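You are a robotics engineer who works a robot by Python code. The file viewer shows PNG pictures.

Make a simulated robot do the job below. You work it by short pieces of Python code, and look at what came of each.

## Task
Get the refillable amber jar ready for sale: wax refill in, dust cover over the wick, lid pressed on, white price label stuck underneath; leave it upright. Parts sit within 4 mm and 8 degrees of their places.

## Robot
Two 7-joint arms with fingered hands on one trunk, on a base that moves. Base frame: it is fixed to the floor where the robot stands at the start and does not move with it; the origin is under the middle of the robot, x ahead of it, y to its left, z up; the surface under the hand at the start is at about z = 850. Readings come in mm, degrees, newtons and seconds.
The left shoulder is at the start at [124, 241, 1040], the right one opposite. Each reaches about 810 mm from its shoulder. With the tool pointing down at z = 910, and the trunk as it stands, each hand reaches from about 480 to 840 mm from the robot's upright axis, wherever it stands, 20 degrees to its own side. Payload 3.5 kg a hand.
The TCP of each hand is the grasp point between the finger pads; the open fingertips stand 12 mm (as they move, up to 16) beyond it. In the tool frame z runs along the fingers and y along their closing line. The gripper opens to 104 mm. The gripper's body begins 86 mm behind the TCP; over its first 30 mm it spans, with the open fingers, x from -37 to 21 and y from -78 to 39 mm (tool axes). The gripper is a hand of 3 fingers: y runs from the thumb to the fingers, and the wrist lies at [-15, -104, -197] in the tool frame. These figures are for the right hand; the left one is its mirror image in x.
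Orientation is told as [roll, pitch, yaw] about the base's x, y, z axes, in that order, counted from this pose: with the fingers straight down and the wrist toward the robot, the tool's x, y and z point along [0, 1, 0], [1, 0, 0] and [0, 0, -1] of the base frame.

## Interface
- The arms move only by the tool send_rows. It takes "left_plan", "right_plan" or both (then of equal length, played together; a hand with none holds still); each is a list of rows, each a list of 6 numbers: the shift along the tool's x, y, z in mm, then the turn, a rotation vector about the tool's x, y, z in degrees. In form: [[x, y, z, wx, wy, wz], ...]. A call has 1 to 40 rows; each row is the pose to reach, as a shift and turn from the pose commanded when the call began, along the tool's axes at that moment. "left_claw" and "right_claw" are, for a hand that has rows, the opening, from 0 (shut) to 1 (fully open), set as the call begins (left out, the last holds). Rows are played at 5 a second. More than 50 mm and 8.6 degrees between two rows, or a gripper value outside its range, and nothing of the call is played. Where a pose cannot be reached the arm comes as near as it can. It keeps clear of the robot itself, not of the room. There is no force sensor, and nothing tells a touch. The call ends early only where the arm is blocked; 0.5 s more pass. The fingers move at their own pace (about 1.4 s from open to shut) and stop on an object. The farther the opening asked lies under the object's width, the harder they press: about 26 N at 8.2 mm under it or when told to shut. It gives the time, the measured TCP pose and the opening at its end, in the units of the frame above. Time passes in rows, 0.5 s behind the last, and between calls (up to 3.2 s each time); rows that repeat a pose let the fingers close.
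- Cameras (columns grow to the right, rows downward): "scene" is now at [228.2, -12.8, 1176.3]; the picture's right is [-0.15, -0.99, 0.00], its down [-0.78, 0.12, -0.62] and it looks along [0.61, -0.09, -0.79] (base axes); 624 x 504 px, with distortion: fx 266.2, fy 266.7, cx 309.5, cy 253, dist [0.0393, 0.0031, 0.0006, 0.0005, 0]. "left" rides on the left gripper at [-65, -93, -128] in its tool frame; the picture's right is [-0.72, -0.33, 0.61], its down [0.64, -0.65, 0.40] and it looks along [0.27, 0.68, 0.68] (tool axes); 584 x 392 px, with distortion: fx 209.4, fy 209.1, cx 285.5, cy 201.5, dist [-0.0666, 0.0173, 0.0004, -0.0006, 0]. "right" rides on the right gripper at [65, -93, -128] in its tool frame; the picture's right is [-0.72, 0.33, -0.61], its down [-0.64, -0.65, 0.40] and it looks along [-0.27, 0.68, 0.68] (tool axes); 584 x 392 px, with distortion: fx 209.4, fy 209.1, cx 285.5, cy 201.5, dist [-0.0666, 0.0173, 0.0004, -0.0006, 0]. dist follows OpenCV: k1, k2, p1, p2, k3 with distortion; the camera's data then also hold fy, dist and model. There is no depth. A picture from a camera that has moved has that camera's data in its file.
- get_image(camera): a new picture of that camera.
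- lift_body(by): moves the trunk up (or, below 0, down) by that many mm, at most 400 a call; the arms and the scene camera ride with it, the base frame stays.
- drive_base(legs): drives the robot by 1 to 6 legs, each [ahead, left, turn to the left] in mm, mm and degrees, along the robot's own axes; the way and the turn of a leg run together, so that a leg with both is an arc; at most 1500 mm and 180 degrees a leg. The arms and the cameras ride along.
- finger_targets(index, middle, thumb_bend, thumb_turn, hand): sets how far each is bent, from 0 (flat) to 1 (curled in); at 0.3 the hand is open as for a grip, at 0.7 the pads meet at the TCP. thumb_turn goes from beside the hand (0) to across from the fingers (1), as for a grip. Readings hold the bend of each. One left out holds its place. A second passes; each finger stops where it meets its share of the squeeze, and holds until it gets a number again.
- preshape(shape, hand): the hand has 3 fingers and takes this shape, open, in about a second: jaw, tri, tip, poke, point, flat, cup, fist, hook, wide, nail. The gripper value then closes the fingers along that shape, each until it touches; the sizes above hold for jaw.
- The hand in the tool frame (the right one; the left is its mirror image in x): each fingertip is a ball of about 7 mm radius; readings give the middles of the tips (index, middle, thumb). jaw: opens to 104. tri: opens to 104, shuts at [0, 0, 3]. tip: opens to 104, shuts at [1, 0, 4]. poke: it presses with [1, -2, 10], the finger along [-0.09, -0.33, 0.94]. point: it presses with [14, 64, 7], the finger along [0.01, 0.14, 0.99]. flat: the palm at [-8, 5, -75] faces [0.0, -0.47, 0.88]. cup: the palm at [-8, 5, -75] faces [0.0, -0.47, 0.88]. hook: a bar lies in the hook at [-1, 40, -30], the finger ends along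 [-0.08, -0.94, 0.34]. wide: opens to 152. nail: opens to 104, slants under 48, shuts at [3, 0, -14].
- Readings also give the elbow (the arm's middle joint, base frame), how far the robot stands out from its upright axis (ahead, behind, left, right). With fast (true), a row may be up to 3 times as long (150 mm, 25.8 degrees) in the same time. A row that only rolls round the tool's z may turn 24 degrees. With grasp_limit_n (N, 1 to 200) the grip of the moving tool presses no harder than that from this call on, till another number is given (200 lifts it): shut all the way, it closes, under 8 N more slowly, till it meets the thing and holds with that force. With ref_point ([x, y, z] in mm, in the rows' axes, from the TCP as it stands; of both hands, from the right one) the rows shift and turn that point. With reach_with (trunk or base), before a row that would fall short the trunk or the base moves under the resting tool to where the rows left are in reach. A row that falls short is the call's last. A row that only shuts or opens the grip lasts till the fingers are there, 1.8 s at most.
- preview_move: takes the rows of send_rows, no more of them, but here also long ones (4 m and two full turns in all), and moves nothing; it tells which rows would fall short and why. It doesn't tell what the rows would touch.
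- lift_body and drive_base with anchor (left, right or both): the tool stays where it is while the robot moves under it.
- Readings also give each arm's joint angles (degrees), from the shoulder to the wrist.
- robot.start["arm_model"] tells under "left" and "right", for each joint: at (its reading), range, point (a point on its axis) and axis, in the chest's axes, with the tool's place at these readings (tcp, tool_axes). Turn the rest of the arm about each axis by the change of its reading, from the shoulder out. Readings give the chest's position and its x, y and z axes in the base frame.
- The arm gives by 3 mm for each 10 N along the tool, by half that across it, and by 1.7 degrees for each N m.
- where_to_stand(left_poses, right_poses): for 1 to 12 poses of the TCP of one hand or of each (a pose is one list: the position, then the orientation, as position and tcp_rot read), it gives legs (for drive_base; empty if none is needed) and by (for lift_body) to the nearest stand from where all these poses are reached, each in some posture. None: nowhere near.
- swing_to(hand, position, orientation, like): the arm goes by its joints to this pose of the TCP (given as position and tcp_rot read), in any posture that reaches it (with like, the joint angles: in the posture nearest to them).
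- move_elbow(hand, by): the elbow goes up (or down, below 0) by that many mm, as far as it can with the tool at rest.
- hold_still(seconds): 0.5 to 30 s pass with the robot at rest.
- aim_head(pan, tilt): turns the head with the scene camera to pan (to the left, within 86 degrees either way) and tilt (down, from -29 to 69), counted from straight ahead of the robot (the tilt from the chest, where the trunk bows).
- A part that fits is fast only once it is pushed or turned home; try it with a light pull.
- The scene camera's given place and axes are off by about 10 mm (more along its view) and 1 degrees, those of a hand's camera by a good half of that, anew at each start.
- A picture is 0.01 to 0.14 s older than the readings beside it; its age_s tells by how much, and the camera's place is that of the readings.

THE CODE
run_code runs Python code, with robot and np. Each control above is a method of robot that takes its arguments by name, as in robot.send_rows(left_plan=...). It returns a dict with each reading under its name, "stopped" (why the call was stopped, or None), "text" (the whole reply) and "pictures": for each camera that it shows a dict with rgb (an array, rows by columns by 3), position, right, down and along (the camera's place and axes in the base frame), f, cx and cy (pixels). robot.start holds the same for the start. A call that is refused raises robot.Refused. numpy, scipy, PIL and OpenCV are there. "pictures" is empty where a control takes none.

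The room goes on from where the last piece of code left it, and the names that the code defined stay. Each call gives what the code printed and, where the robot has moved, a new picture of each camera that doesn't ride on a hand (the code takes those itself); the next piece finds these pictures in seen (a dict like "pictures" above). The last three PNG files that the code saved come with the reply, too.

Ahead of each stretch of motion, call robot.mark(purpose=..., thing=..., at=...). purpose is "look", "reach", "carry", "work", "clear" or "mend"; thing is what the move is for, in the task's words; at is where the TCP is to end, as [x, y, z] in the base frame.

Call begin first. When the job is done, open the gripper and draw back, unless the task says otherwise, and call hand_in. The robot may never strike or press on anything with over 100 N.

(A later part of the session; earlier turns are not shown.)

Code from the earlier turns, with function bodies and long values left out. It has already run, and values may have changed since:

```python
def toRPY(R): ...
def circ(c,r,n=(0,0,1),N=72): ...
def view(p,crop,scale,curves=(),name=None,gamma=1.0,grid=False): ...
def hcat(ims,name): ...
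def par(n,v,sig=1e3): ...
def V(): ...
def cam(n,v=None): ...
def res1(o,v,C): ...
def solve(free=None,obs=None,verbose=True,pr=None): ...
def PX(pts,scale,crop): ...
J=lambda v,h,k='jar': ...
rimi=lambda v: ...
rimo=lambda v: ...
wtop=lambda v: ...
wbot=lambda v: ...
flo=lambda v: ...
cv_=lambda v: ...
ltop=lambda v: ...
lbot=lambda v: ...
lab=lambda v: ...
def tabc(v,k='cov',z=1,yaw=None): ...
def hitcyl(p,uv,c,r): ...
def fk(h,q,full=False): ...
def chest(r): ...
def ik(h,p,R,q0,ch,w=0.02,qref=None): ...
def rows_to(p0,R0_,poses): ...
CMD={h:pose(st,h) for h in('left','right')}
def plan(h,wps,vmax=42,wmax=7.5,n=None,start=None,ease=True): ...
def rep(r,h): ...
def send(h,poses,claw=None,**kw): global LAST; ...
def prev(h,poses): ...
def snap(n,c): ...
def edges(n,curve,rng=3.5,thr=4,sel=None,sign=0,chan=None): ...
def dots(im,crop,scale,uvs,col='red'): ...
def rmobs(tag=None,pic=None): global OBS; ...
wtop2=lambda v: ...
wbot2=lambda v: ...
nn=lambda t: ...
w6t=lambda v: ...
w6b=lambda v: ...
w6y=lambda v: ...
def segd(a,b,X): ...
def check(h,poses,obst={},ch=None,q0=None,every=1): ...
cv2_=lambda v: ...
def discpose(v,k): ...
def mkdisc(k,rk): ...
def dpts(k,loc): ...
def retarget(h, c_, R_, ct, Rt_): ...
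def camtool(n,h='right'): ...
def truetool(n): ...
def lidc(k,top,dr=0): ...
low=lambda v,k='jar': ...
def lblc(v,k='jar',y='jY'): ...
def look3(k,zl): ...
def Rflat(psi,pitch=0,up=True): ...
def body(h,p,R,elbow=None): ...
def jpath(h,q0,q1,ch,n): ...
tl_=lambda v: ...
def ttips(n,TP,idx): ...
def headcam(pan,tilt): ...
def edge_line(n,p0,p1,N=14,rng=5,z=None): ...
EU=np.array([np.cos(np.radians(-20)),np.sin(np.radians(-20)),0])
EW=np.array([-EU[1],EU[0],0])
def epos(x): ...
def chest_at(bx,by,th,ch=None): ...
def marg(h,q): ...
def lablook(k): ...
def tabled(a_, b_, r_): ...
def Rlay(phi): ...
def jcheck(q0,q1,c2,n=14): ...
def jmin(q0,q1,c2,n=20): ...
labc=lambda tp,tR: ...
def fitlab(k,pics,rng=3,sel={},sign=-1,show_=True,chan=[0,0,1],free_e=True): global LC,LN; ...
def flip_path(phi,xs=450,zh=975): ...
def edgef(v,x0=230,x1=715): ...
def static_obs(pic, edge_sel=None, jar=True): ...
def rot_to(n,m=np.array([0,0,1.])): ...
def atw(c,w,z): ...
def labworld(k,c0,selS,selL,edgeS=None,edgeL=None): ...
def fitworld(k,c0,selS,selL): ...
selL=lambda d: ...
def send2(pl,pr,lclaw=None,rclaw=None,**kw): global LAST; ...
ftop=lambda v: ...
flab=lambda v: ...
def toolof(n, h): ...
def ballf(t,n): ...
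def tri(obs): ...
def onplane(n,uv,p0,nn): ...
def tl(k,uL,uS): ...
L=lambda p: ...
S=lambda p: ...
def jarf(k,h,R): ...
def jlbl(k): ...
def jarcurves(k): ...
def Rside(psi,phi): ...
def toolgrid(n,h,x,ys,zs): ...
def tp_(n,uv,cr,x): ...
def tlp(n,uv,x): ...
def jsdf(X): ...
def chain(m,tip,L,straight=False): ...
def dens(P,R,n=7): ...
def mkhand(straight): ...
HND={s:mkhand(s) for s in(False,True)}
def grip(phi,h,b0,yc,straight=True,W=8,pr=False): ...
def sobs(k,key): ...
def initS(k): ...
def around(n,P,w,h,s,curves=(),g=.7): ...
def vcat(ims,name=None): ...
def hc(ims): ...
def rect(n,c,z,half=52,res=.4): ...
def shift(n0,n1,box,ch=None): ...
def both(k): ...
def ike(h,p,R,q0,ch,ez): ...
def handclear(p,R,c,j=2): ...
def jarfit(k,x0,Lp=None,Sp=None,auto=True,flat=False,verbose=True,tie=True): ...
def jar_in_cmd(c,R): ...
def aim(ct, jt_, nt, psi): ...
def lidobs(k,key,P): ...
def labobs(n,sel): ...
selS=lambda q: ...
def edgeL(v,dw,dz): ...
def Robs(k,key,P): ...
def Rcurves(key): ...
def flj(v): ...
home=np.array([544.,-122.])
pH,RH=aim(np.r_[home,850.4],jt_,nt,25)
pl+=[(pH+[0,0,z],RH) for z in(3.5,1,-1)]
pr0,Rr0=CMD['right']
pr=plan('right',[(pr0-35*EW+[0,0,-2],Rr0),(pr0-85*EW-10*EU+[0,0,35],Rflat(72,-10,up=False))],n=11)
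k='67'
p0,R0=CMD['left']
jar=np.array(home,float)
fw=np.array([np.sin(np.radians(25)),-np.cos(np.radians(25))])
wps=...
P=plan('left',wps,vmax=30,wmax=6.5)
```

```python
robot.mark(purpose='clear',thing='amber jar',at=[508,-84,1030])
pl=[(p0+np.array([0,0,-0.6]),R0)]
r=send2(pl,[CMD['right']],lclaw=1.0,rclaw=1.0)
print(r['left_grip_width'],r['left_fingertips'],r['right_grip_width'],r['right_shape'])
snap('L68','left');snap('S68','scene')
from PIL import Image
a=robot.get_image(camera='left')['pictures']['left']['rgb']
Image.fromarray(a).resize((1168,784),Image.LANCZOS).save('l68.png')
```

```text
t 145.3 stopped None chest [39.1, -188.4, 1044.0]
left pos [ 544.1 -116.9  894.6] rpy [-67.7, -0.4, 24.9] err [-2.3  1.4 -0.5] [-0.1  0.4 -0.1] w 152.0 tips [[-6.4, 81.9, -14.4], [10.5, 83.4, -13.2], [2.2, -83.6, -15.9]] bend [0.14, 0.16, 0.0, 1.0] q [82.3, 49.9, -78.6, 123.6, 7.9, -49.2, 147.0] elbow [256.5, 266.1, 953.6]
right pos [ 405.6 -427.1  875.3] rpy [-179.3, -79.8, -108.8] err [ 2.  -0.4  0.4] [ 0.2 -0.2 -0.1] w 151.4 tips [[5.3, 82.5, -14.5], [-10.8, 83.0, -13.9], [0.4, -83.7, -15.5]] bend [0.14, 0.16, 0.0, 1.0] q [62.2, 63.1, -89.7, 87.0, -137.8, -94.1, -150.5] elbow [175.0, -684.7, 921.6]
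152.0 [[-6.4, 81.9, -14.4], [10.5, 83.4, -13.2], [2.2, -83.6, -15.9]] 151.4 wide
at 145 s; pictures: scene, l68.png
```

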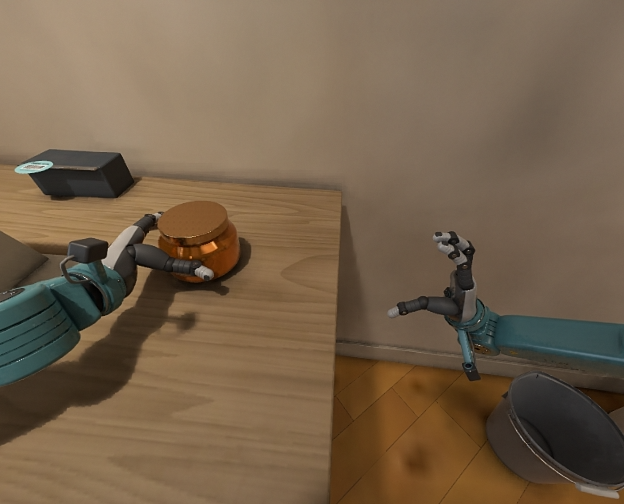

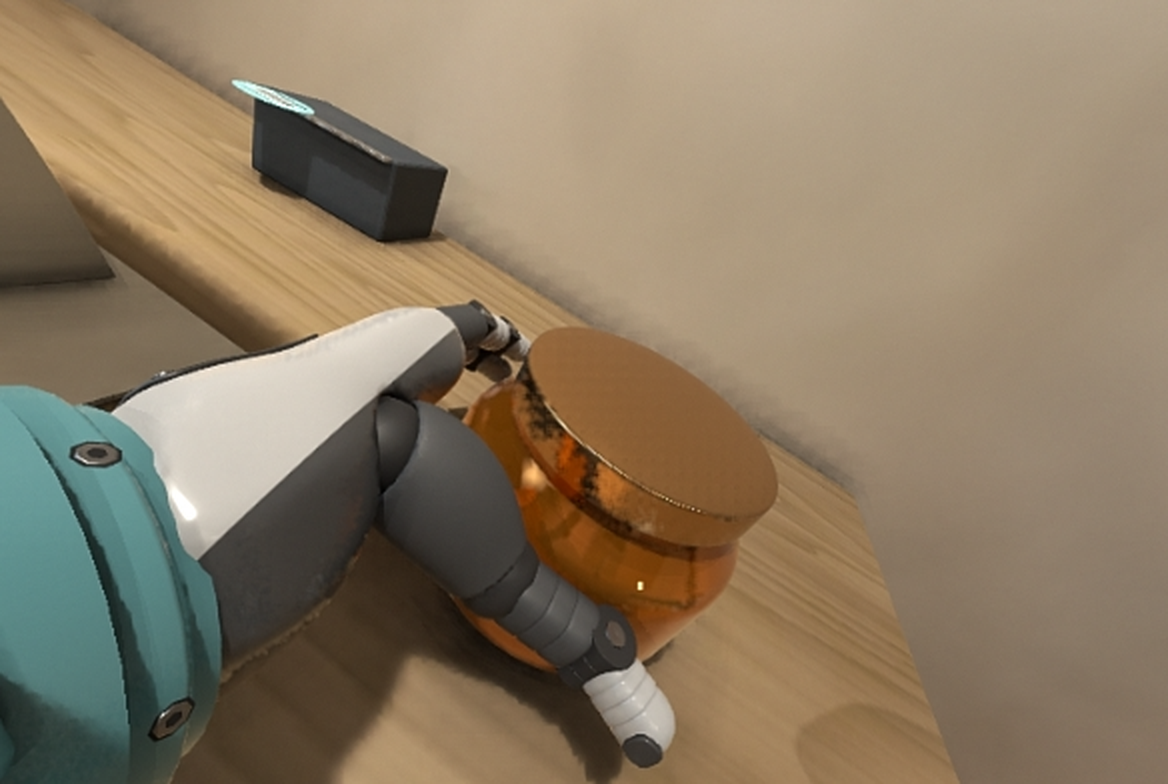

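```python
P=plan('left',wps,vmax=30,wmax=6.5)
r=send('left',P)
snap('L69','left');snap('S69','scene')
a=robot.get_image(camera='left')['pictures']['left']['rgb']
Image.fromarray(a).resize((1168,784),Image.LANCZOS).save('l69.png')
s=robot.get_image(camera='scene')['pictures']['scene']['rgb']
Image.fromarray(s[160:320,120:300]).resize((1080,960),Image.LANCZOS).save('s69.png')
a=robot.get_image(camera='right')['pictures']['right']['rgb']
Image.fromarray(a).resize((1168,784),Image.LANCZOS).save('r69.png')
```

```text
t 148.3 stopped None chest [42.6, -188.9, 1039.8] [-64.3, -188.2, -0.0]
left pos [ 508.5  -83.8 1030. ] rpy [-25.1, 0.0, 5.0] err [0.1 0.5 0. ] [-0.1 -0.   0. ] w 152.0 tips [[-6.4, 81.9, -14.4], [10.5, 83.4, -13.2], [0.0, -83.7, -16.2]] bend [0.14, 0.16, 0.0, 1.0] q [129.3, 44.8, -84.1, 110.6, 81.9, -72.6, 83.8] elbow [278.0, 244.6, 1124.3]
at 148 s; pictures: scene, l69.png, s69.png, r69.png
```

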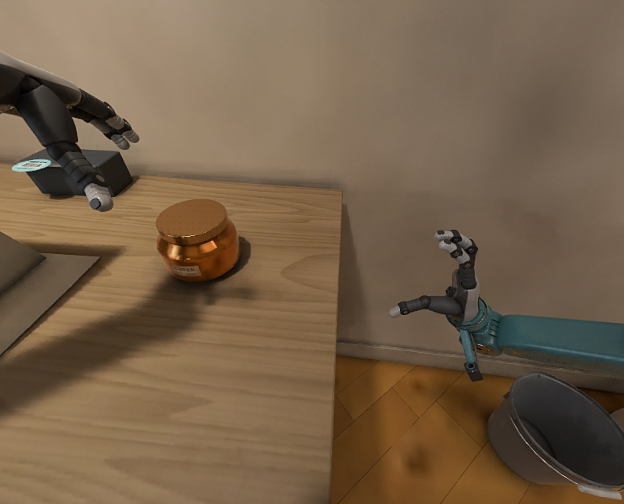

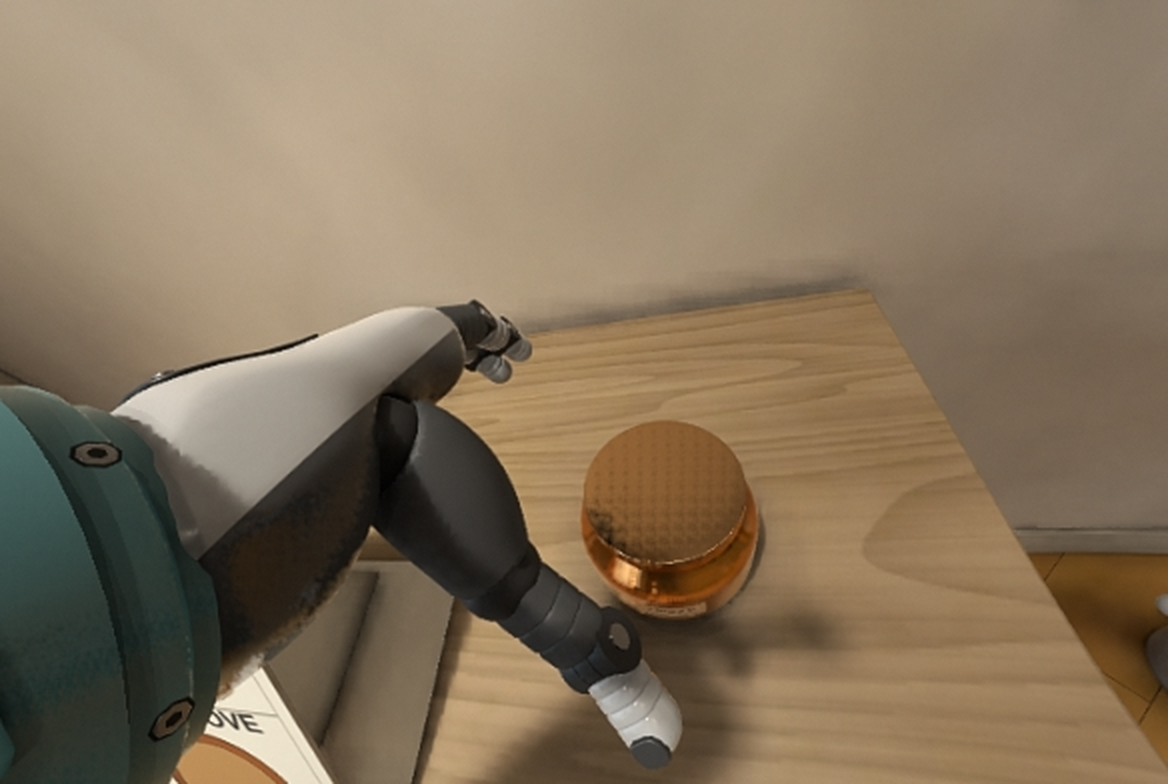

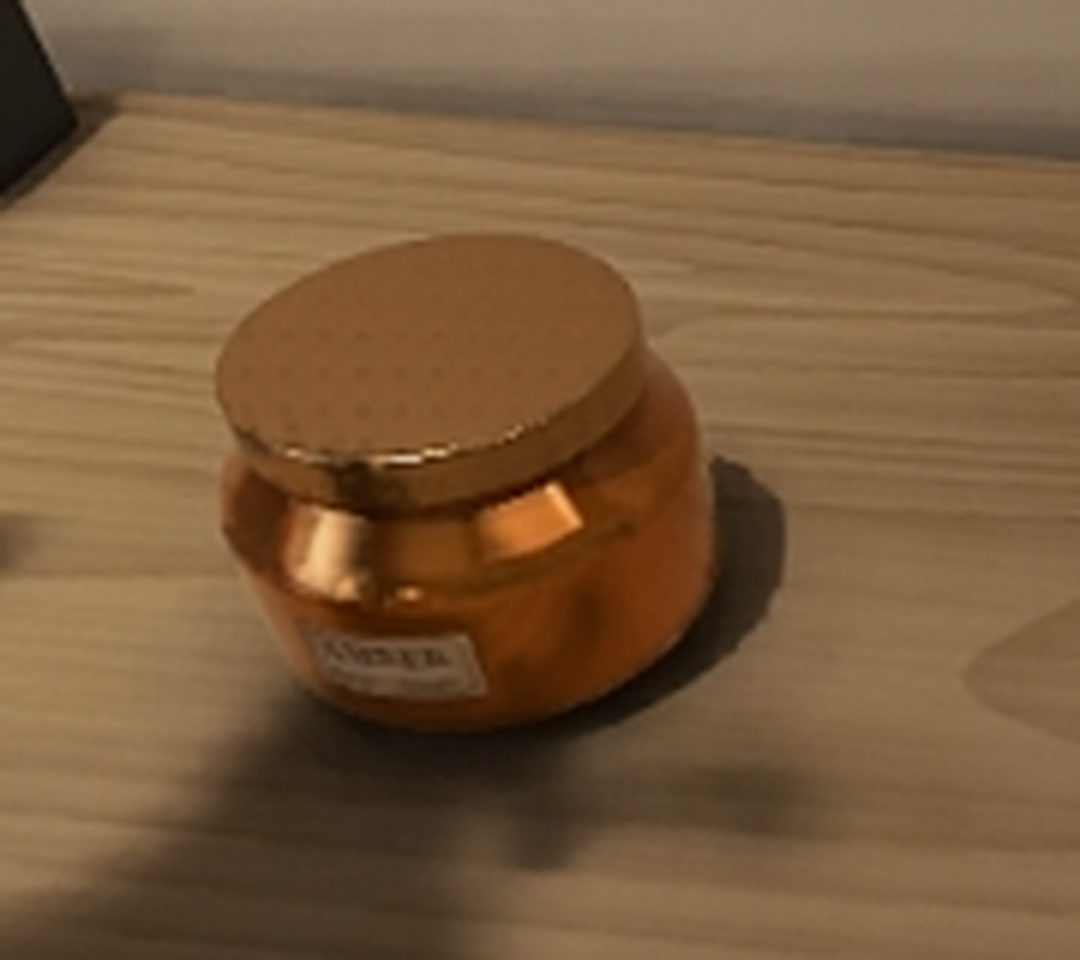

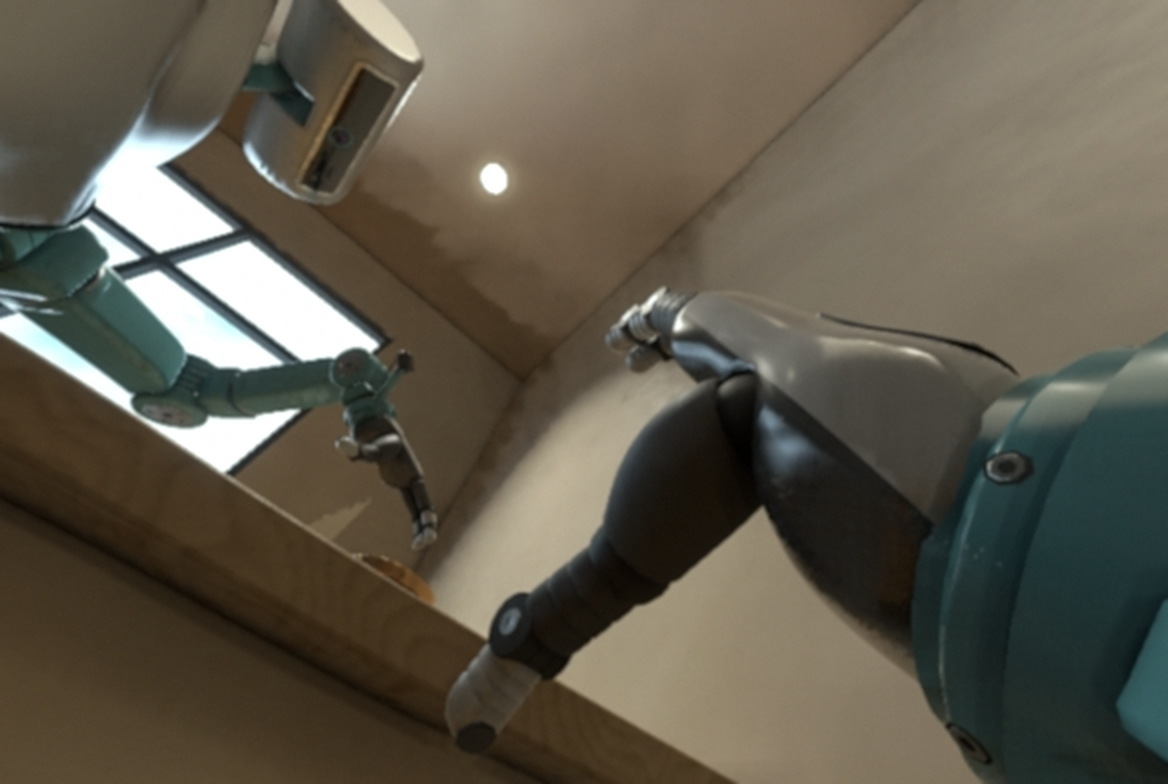

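```python
initS('69')
def crv(c,dz=0):
    return [circ(np.r_[c,850.4+92.7+dz],49.94) if False else None]
cs=jarcurves('j67')
pL=cam('L69');pS=cam('S69')
hcat([view(pL,(275,195,395,325),7,cs),view(pS,(145,185,255,295),8,cs)],'ov69.png')
print(V()['j67'])
```

```text
[ 544.  -122.   850.4    0.     0.   -17.3]
at 148 s; pictures: ov69.png
```

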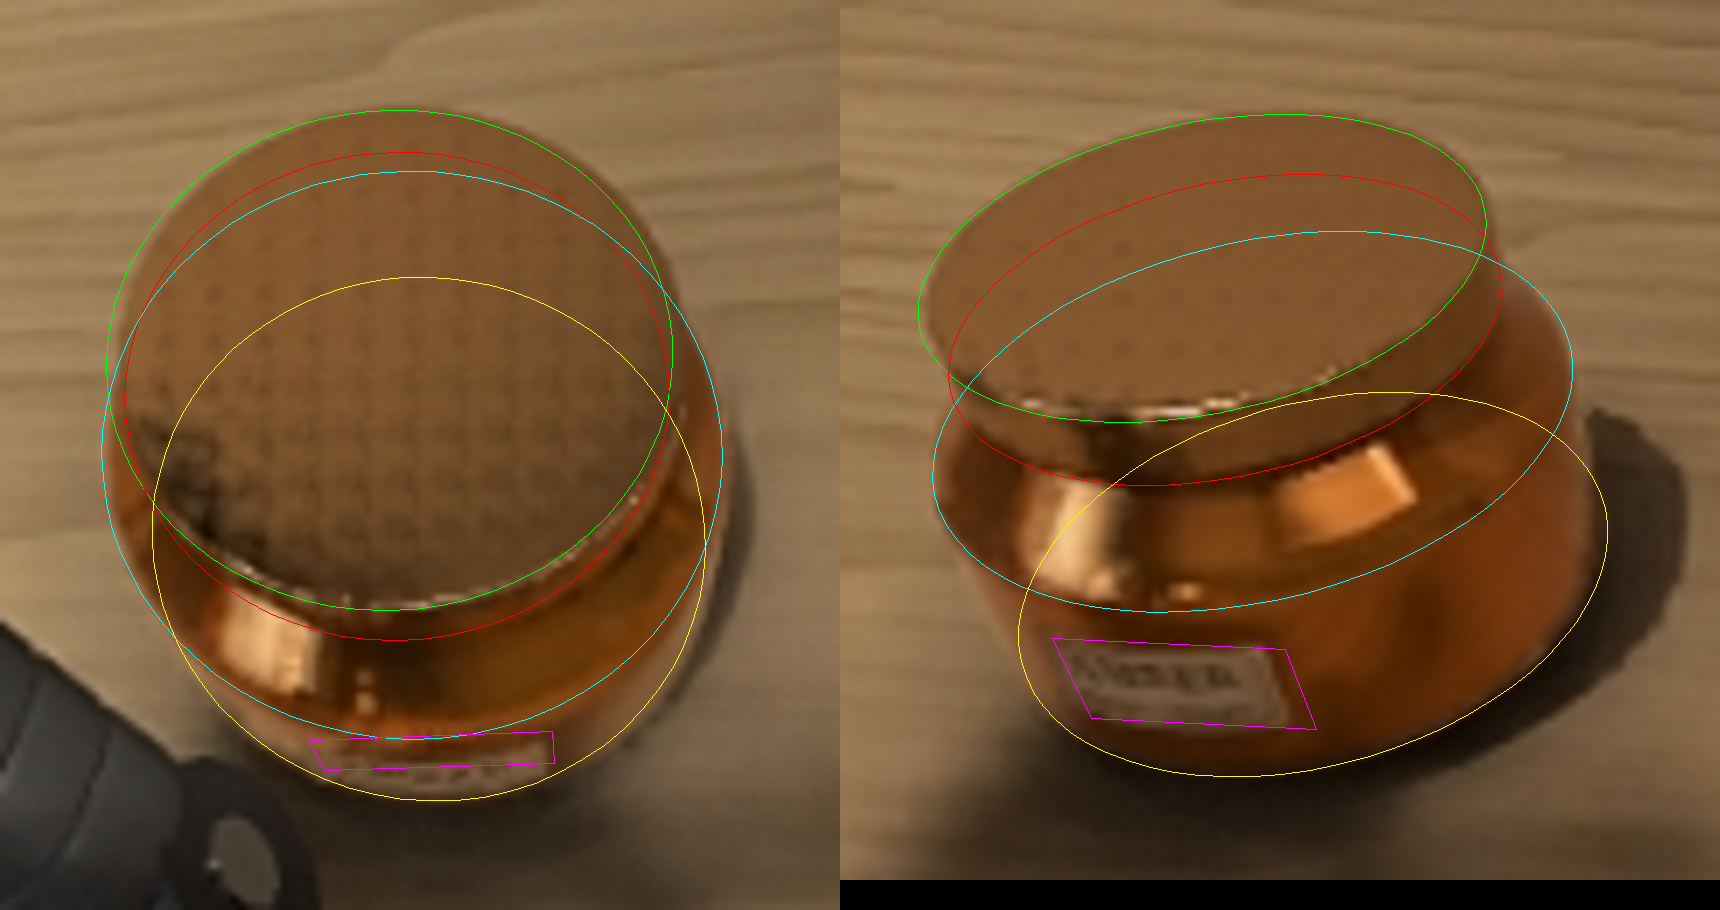

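Request:
hand_in()

```text
Handed in.
```

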